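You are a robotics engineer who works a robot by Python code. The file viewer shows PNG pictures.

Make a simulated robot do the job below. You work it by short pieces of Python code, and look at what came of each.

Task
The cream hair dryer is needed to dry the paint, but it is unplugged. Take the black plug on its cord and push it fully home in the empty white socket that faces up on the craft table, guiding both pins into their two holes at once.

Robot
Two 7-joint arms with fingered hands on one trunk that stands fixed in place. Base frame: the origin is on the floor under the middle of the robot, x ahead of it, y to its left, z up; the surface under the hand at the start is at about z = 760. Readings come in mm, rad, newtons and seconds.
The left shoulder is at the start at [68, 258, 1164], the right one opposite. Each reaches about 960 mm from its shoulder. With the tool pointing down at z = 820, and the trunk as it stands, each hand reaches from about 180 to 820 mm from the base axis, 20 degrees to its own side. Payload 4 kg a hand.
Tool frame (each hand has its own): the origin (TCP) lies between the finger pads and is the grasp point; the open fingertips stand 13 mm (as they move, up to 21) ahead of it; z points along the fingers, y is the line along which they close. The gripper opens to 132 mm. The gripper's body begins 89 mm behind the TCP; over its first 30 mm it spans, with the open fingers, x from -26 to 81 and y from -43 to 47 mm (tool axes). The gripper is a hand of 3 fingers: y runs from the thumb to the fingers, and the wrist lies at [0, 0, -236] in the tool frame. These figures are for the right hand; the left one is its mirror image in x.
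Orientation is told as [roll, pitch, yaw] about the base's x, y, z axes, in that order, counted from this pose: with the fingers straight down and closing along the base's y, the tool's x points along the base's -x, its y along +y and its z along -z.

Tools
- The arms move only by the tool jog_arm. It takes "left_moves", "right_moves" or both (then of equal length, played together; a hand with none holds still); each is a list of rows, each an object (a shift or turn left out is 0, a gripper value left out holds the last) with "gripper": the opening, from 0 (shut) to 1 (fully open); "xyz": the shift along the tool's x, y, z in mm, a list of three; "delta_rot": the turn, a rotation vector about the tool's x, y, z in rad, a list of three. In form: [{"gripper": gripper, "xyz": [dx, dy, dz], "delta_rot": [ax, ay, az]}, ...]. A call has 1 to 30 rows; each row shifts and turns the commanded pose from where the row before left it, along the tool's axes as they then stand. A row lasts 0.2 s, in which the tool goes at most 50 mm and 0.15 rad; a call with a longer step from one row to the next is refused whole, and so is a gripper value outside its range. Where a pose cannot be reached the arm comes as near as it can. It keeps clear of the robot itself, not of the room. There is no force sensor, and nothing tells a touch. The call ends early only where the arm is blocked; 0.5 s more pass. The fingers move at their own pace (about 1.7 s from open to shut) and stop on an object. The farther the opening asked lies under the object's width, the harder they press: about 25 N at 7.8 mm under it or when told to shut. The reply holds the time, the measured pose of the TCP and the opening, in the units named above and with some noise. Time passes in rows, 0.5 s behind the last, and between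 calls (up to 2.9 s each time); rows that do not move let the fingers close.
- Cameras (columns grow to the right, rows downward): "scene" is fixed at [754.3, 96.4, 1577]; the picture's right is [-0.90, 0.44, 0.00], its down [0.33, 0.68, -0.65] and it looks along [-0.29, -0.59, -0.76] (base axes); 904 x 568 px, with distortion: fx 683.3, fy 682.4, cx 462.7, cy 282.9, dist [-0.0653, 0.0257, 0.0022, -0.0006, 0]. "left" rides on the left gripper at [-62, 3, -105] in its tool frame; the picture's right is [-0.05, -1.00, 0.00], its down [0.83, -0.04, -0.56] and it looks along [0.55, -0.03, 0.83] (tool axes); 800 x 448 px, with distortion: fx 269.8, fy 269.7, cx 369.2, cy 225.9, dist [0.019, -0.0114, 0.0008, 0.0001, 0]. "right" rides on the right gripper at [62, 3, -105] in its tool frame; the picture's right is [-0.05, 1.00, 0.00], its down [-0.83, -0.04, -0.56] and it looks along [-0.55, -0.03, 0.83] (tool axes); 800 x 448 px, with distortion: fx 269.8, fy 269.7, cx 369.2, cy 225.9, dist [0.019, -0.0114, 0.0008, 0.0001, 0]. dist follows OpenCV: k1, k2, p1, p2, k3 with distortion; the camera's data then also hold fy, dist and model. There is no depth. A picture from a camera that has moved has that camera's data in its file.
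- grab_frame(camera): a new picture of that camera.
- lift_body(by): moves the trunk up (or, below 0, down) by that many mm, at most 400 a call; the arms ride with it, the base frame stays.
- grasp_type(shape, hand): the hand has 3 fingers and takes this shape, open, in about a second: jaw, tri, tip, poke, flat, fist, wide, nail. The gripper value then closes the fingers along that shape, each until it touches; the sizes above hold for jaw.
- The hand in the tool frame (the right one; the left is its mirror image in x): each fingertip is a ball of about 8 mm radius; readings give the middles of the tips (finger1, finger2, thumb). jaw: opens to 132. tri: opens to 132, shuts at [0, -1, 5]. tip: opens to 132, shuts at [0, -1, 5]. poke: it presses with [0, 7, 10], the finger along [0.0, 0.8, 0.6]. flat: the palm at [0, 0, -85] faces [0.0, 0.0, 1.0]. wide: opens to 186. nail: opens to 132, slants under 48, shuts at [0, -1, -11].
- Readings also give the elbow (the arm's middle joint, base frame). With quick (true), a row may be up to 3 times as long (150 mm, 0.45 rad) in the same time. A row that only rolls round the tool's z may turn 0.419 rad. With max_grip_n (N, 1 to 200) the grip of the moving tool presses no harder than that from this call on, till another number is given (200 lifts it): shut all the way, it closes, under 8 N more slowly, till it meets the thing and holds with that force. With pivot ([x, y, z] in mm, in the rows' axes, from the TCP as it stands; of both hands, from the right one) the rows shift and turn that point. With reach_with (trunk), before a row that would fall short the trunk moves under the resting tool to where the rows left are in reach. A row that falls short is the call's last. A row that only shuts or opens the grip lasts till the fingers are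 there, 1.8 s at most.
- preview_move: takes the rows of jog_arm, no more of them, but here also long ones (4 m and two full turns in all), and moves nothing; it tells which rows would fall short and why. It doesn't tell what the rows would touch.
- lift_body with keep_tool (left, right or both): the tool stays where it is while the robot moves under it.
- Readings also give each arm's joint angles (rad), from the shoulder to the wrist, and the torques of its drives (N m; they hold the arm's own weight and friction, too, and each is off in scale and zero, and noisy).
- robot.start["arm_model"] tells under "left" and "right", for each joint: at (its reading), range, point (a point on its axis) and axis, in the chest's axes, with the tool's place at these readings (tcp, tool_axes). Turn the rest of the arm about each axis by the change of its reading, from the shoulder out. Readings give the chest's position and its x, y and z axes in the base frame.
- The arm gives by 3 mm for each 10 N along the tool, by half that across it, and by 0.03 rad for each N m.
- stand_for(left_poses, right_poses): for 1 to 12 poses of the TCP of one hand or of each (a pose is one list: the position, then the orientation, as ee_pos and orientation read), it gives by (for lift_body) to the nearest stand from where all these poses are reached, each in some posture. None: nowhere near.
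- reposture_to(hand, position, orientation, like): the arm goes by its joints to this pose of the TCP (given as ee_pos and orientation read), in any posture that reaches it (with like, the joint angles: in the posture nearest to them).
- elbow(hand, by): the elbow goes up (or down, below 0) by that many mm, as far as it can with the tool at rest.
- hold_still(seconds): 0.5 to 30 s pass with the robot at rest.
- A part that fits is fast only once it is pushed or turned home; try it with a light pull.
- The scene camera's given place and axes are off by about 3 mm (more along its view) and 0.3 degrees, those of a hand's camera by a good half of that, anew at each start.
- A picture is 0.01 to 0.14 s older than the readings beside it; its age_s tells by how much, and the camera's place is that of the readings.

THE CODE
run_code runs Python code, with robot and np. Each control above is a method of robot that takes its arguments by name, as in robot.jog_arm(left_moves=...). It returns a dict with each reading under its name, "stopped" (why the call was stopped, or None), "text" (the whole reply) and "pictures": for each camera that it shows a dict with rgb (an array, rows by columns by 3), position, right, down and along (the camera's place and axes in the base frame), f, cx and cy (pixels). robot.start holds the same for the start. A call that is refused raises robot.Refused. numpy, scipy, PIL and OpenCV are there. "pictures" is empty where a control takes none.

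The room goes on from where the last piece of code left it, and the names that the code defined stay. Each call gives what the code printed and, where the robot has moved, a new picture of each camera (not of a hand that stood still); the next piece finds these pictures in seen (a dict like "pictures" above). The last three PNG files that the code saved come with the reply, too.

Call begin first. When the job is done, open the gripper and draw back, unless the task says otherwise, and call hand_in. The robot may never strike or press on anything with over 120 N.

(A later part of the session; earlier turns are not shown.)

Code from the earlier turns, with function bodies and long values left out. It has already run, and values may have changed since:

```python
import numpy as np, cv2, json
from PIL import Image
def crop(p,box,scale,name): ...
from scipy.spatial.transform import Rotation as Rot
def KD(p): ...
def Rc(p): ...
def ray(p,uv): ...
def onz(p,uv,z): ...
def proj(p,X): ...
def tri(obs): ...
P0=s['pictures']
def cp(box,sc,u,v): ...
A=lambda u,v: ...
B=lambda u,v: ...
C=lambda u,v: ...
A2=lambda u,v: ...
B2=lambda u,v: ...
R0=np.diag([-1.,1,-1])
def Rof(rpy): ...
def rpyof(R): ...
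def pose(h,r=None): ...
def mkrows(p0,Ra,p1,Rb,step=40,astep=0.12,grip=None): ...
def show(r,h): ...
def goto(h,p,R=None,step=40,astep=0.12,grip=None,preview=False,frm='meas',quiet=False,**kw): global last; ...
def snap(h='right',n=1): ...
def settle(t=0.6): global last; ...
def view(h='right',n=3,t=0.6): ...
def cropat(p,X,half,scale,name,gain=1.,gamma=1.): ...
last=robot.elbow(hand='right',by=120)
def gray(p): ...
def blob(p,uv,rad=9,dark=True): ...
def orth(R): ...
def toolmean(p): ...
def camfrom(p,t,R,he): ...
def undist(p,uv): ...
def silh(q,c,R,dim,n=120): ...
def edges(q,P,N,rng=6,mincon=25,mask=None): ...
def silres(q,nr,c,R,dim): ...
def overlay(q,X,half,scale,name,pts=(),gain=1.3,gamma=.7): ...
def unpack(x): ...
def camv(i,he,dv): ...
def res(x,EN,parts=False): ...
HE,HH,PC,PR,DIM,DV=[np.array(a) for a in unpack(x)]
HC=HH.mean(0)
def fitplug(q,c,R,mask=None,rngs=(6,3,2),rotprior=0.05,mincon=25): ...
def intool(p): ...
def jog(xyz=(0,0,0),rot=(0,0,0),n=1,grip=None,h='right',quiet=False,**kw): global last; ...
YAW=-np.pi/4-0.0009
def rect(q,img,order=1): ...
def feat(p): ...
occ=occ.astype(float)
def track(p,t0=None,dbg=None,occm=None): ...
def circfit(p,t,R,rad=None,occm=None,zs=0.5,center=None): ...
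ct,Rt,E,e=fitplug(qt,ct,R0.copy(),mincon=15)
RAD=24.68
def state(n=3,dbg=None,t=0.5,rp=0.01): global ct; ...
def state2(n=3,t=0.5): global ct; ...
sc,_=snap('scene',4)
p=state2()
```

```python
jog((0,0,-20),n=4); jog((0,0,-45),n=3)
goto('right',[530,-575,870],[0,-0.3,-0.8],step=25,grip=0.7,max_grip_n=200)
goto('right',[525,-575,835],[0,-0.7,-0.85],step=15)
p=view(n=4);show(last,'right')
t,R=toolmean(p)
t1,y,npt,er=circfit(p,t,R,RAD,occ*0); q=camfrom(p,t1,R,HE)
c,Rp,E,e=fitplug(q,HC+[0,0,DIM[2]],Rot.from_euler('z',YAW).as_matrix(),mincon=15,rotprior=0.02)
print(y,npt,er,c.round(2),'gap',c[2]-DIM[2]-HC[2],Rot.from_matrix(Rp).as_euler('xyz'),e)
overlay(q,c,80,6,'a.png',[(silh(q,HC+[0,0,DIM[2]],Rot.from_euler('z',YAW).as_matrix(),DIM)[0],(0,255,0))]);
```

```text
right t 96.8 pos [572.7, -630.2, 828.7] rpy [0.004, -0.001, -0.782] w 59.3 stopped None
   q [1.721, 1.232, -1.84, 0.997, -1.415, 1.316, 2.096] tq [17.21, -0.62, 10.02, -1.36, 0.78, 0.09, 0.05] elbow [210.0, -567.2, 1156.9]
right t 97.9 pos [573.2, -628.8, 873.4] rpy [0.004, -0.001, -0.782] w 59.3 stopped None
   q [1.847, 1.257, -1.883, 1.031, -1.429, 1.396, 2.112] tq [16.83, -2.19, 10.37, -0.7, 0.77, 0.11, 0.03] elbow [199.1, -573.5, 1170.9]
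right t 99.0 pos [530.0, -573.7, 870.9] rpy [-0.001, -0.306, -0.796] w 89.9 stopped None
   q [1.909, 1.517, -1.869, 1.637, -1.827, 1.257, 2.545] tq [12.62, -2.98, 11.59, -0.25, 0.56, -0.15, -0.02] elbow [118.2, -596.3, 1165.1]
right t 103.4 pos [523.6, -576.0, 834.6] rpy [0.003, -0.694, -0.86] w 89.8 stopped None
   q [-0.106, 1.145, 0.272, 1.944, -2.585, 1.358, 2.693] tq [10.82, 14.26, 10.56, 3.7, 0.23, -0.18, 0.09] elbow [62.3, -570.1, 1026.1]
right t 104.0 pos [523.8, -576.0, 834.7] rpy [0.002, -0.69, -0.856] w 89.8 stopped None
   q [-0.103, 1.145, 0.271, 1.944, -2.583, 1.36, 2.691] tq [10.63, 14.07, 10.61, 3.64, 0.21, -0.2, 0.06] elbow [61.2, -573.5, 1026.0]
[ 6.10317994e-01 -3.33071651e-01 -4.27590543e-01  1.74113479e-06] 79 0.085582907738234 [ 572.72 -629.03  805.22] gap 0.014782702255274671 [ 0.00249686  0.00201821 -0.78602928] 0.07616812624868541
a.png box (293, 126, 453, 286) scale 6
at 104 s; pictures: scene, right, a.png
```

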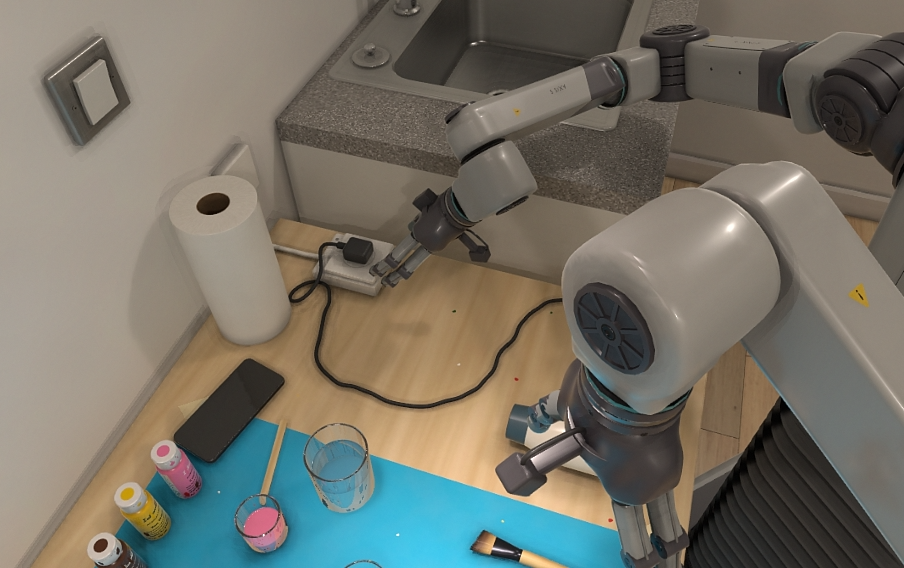

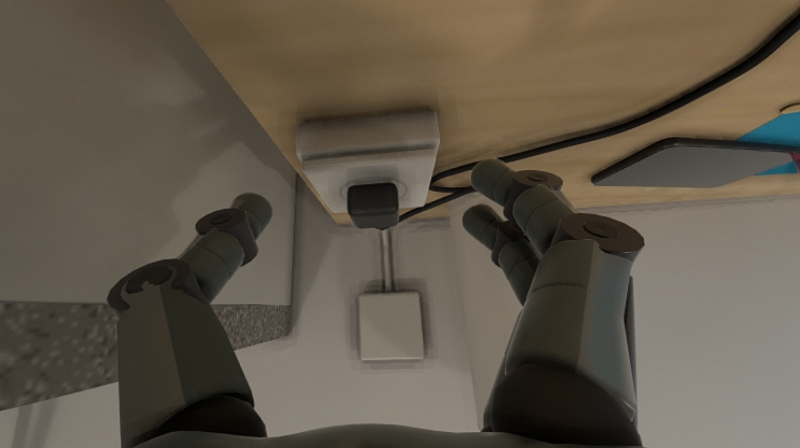

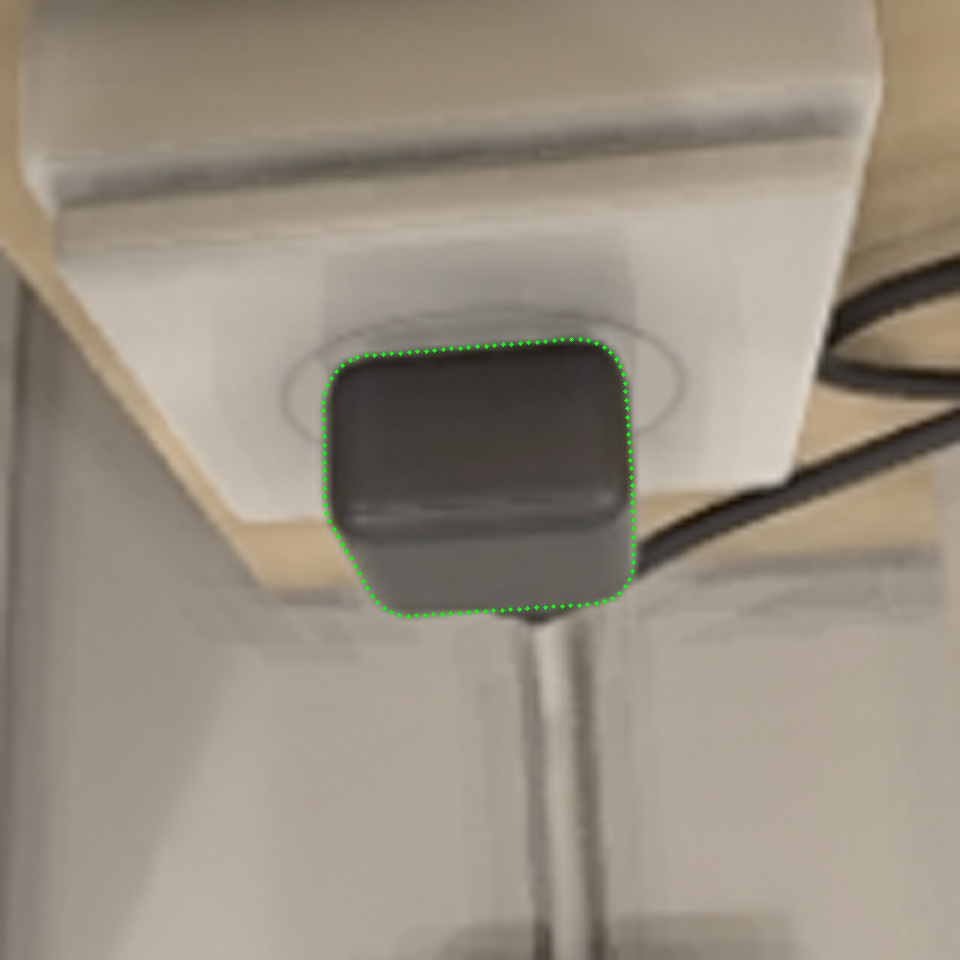

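```python
goto('right',[515,-560,960],[0,-0.6,-0.7],step=25)
r=goto('right',[420,-440,1070],[0,-0.1,-0.1],step=25,grip=1.0,preview=True)
goto('right',[420,-440,1070],[0,-0.1,-0.1],step=25,astep=0.08,grip=1.0)
settle(3)
sc,_=snap('scene',2)
print('roll top before/after',onz(P0['scene'],blob(P0['scene'],(219,208),20)[0],996).round(1),onz(sc,blob(sc,(214,203),20)[0],996).round(1))
a=np.asarray(P0['scene']['rgb'])[160:568,60:620];b=sc['rgb'][160:568,60:620]
Image.fromarray(np.hstack([a,b])).resize((1680,612),Image.BICUBIC).save('a.png')
p,_=snap('right',3); cropat(p,[380,-320,790],110,4,'b.png'); cropat(P0['right'],[380,-320,790],110,4,'c.png')
```

```text
right t 105.7 pos [514.2, -560.2, 958.7] rpy [-0.002, -0.601, -0.698] w 89.8 stopped None
   q [-0.112, 1.208, 0.569, 2.004, -2.271, 1.555, 2.417] tq [10.47, 14.67, 10.4, 1.99, 0.34, -0.24, 0.11] elbow [62.3, -581.0, 1056.9]
every row is in reach
right fingertips at the last pose, as now bent (base frame): [[414.0, -385.0, 1064.0], [438.0, -387.0, 1067.0], [415.0, -494.0, 1067.0]]
right t 108.2 pos [421.7, -439.5, 1069.9] rpy [0.002, -0.097, -0.098] w 131.4 stopped None
   q [0.035, 1.51, 0.576, 1.969, -1.506, 1.902, 2.051] tq [10.74, 13.65, 10.67, -0.94, 0.65, -0.02, -0.01] elbow [96.7, -596.9, 1156.1]
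roll top before/after [ 750.6 -602.5  996. ] [ 755.2 -614.5  996. ]
b.png box (358, -92, 578, 128) scale 4
c.png box (327, -9, 547, 211) scale 4
at 111 s; pictures: scene, right, a.png, b.png, c.png
```

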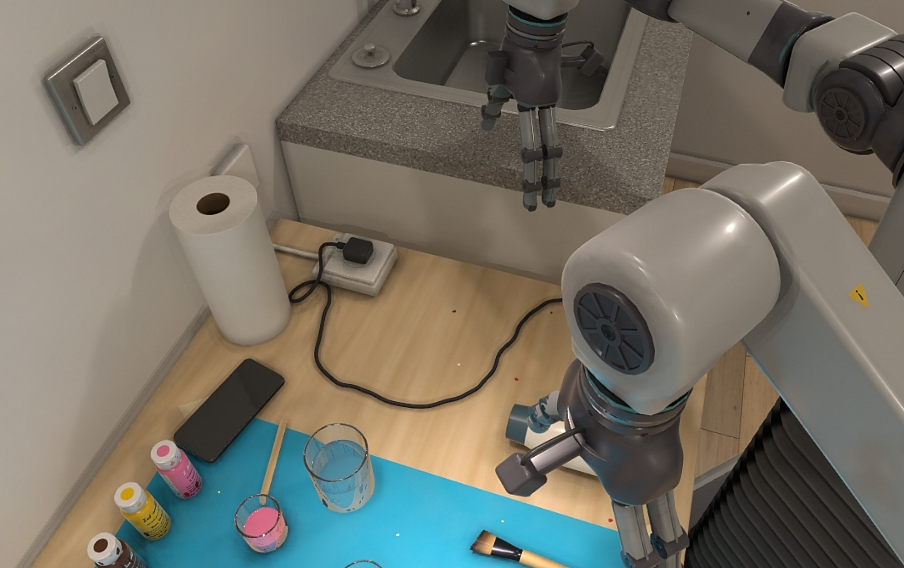

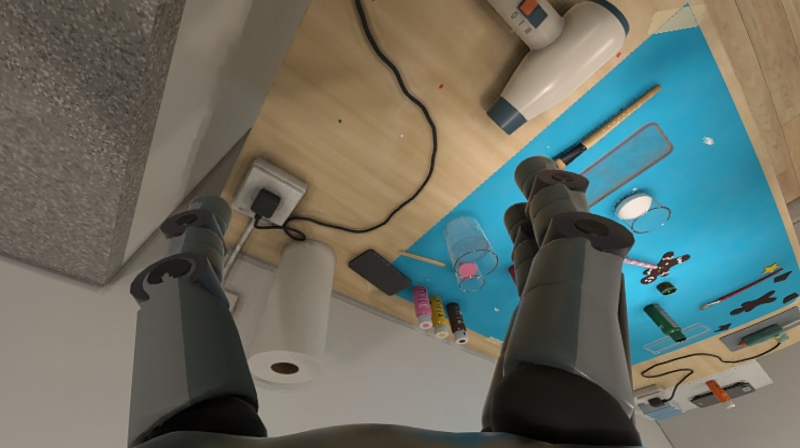

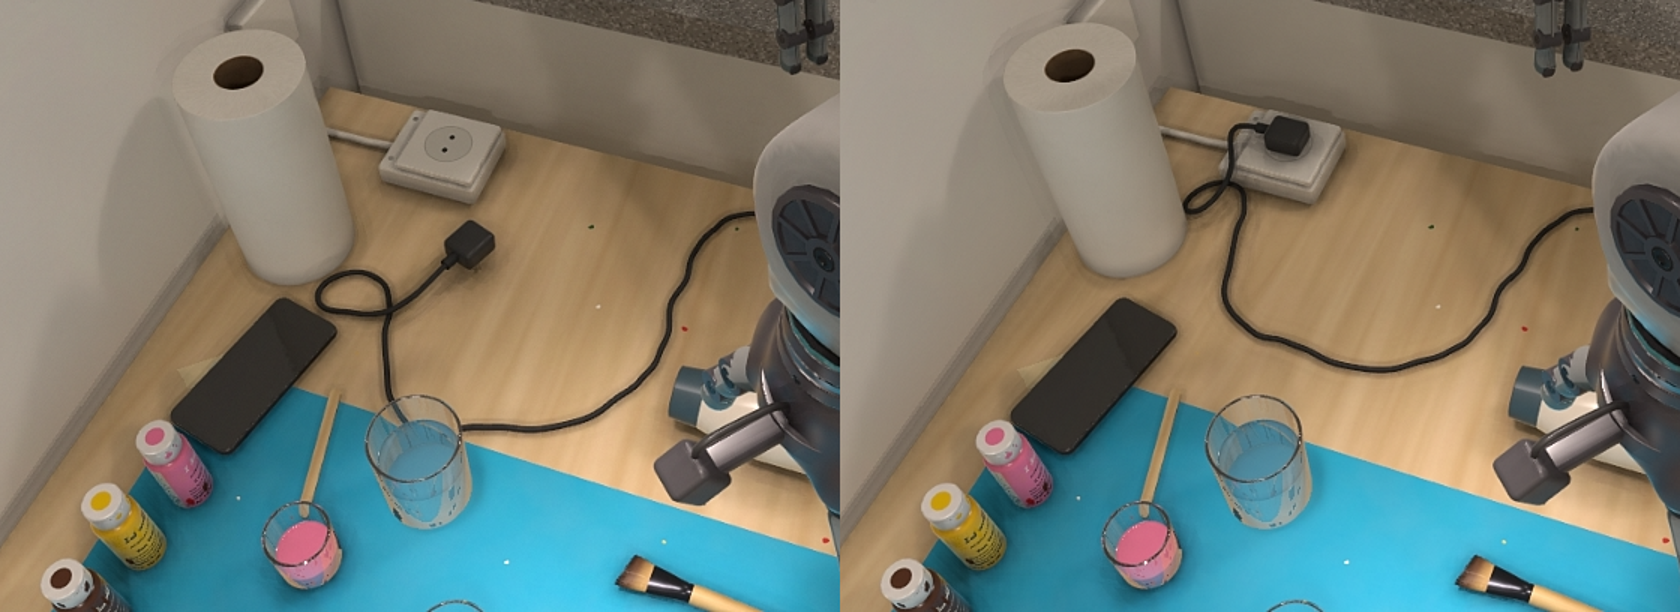

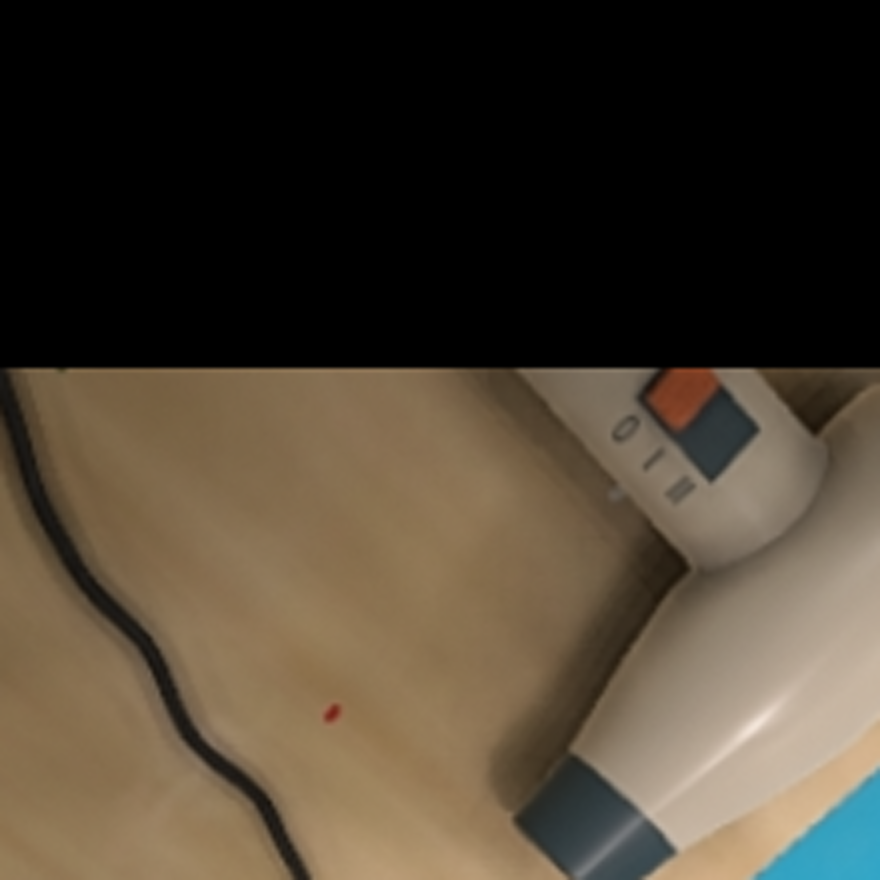

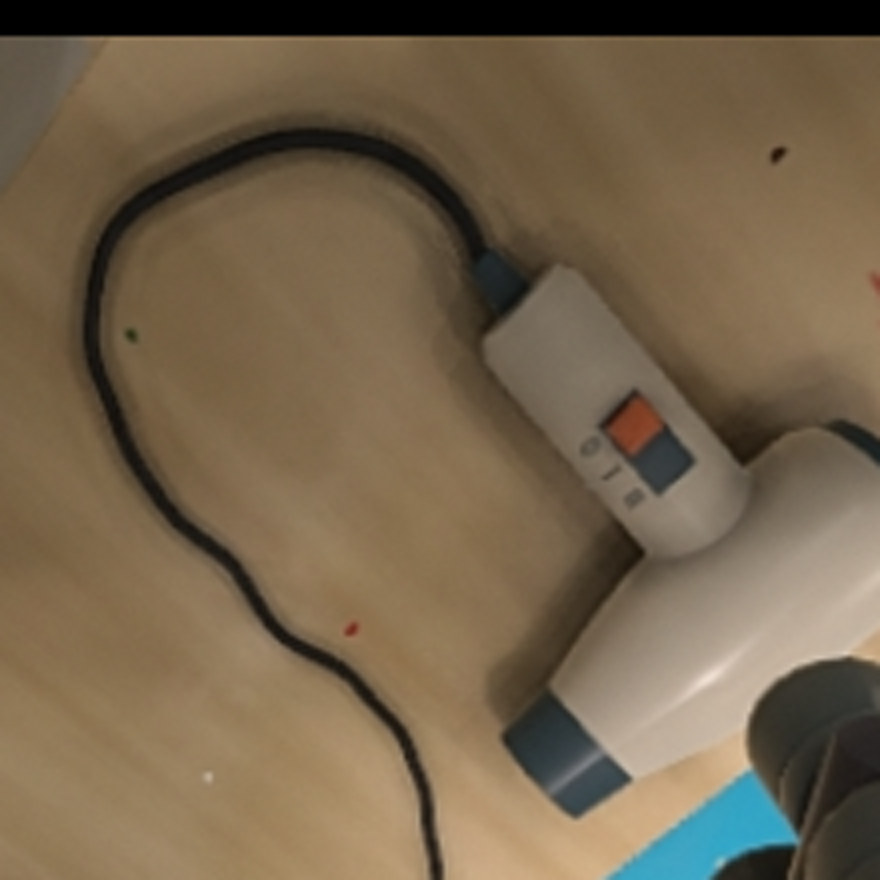

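Request:
hand_in()

```text
Handed in.
```

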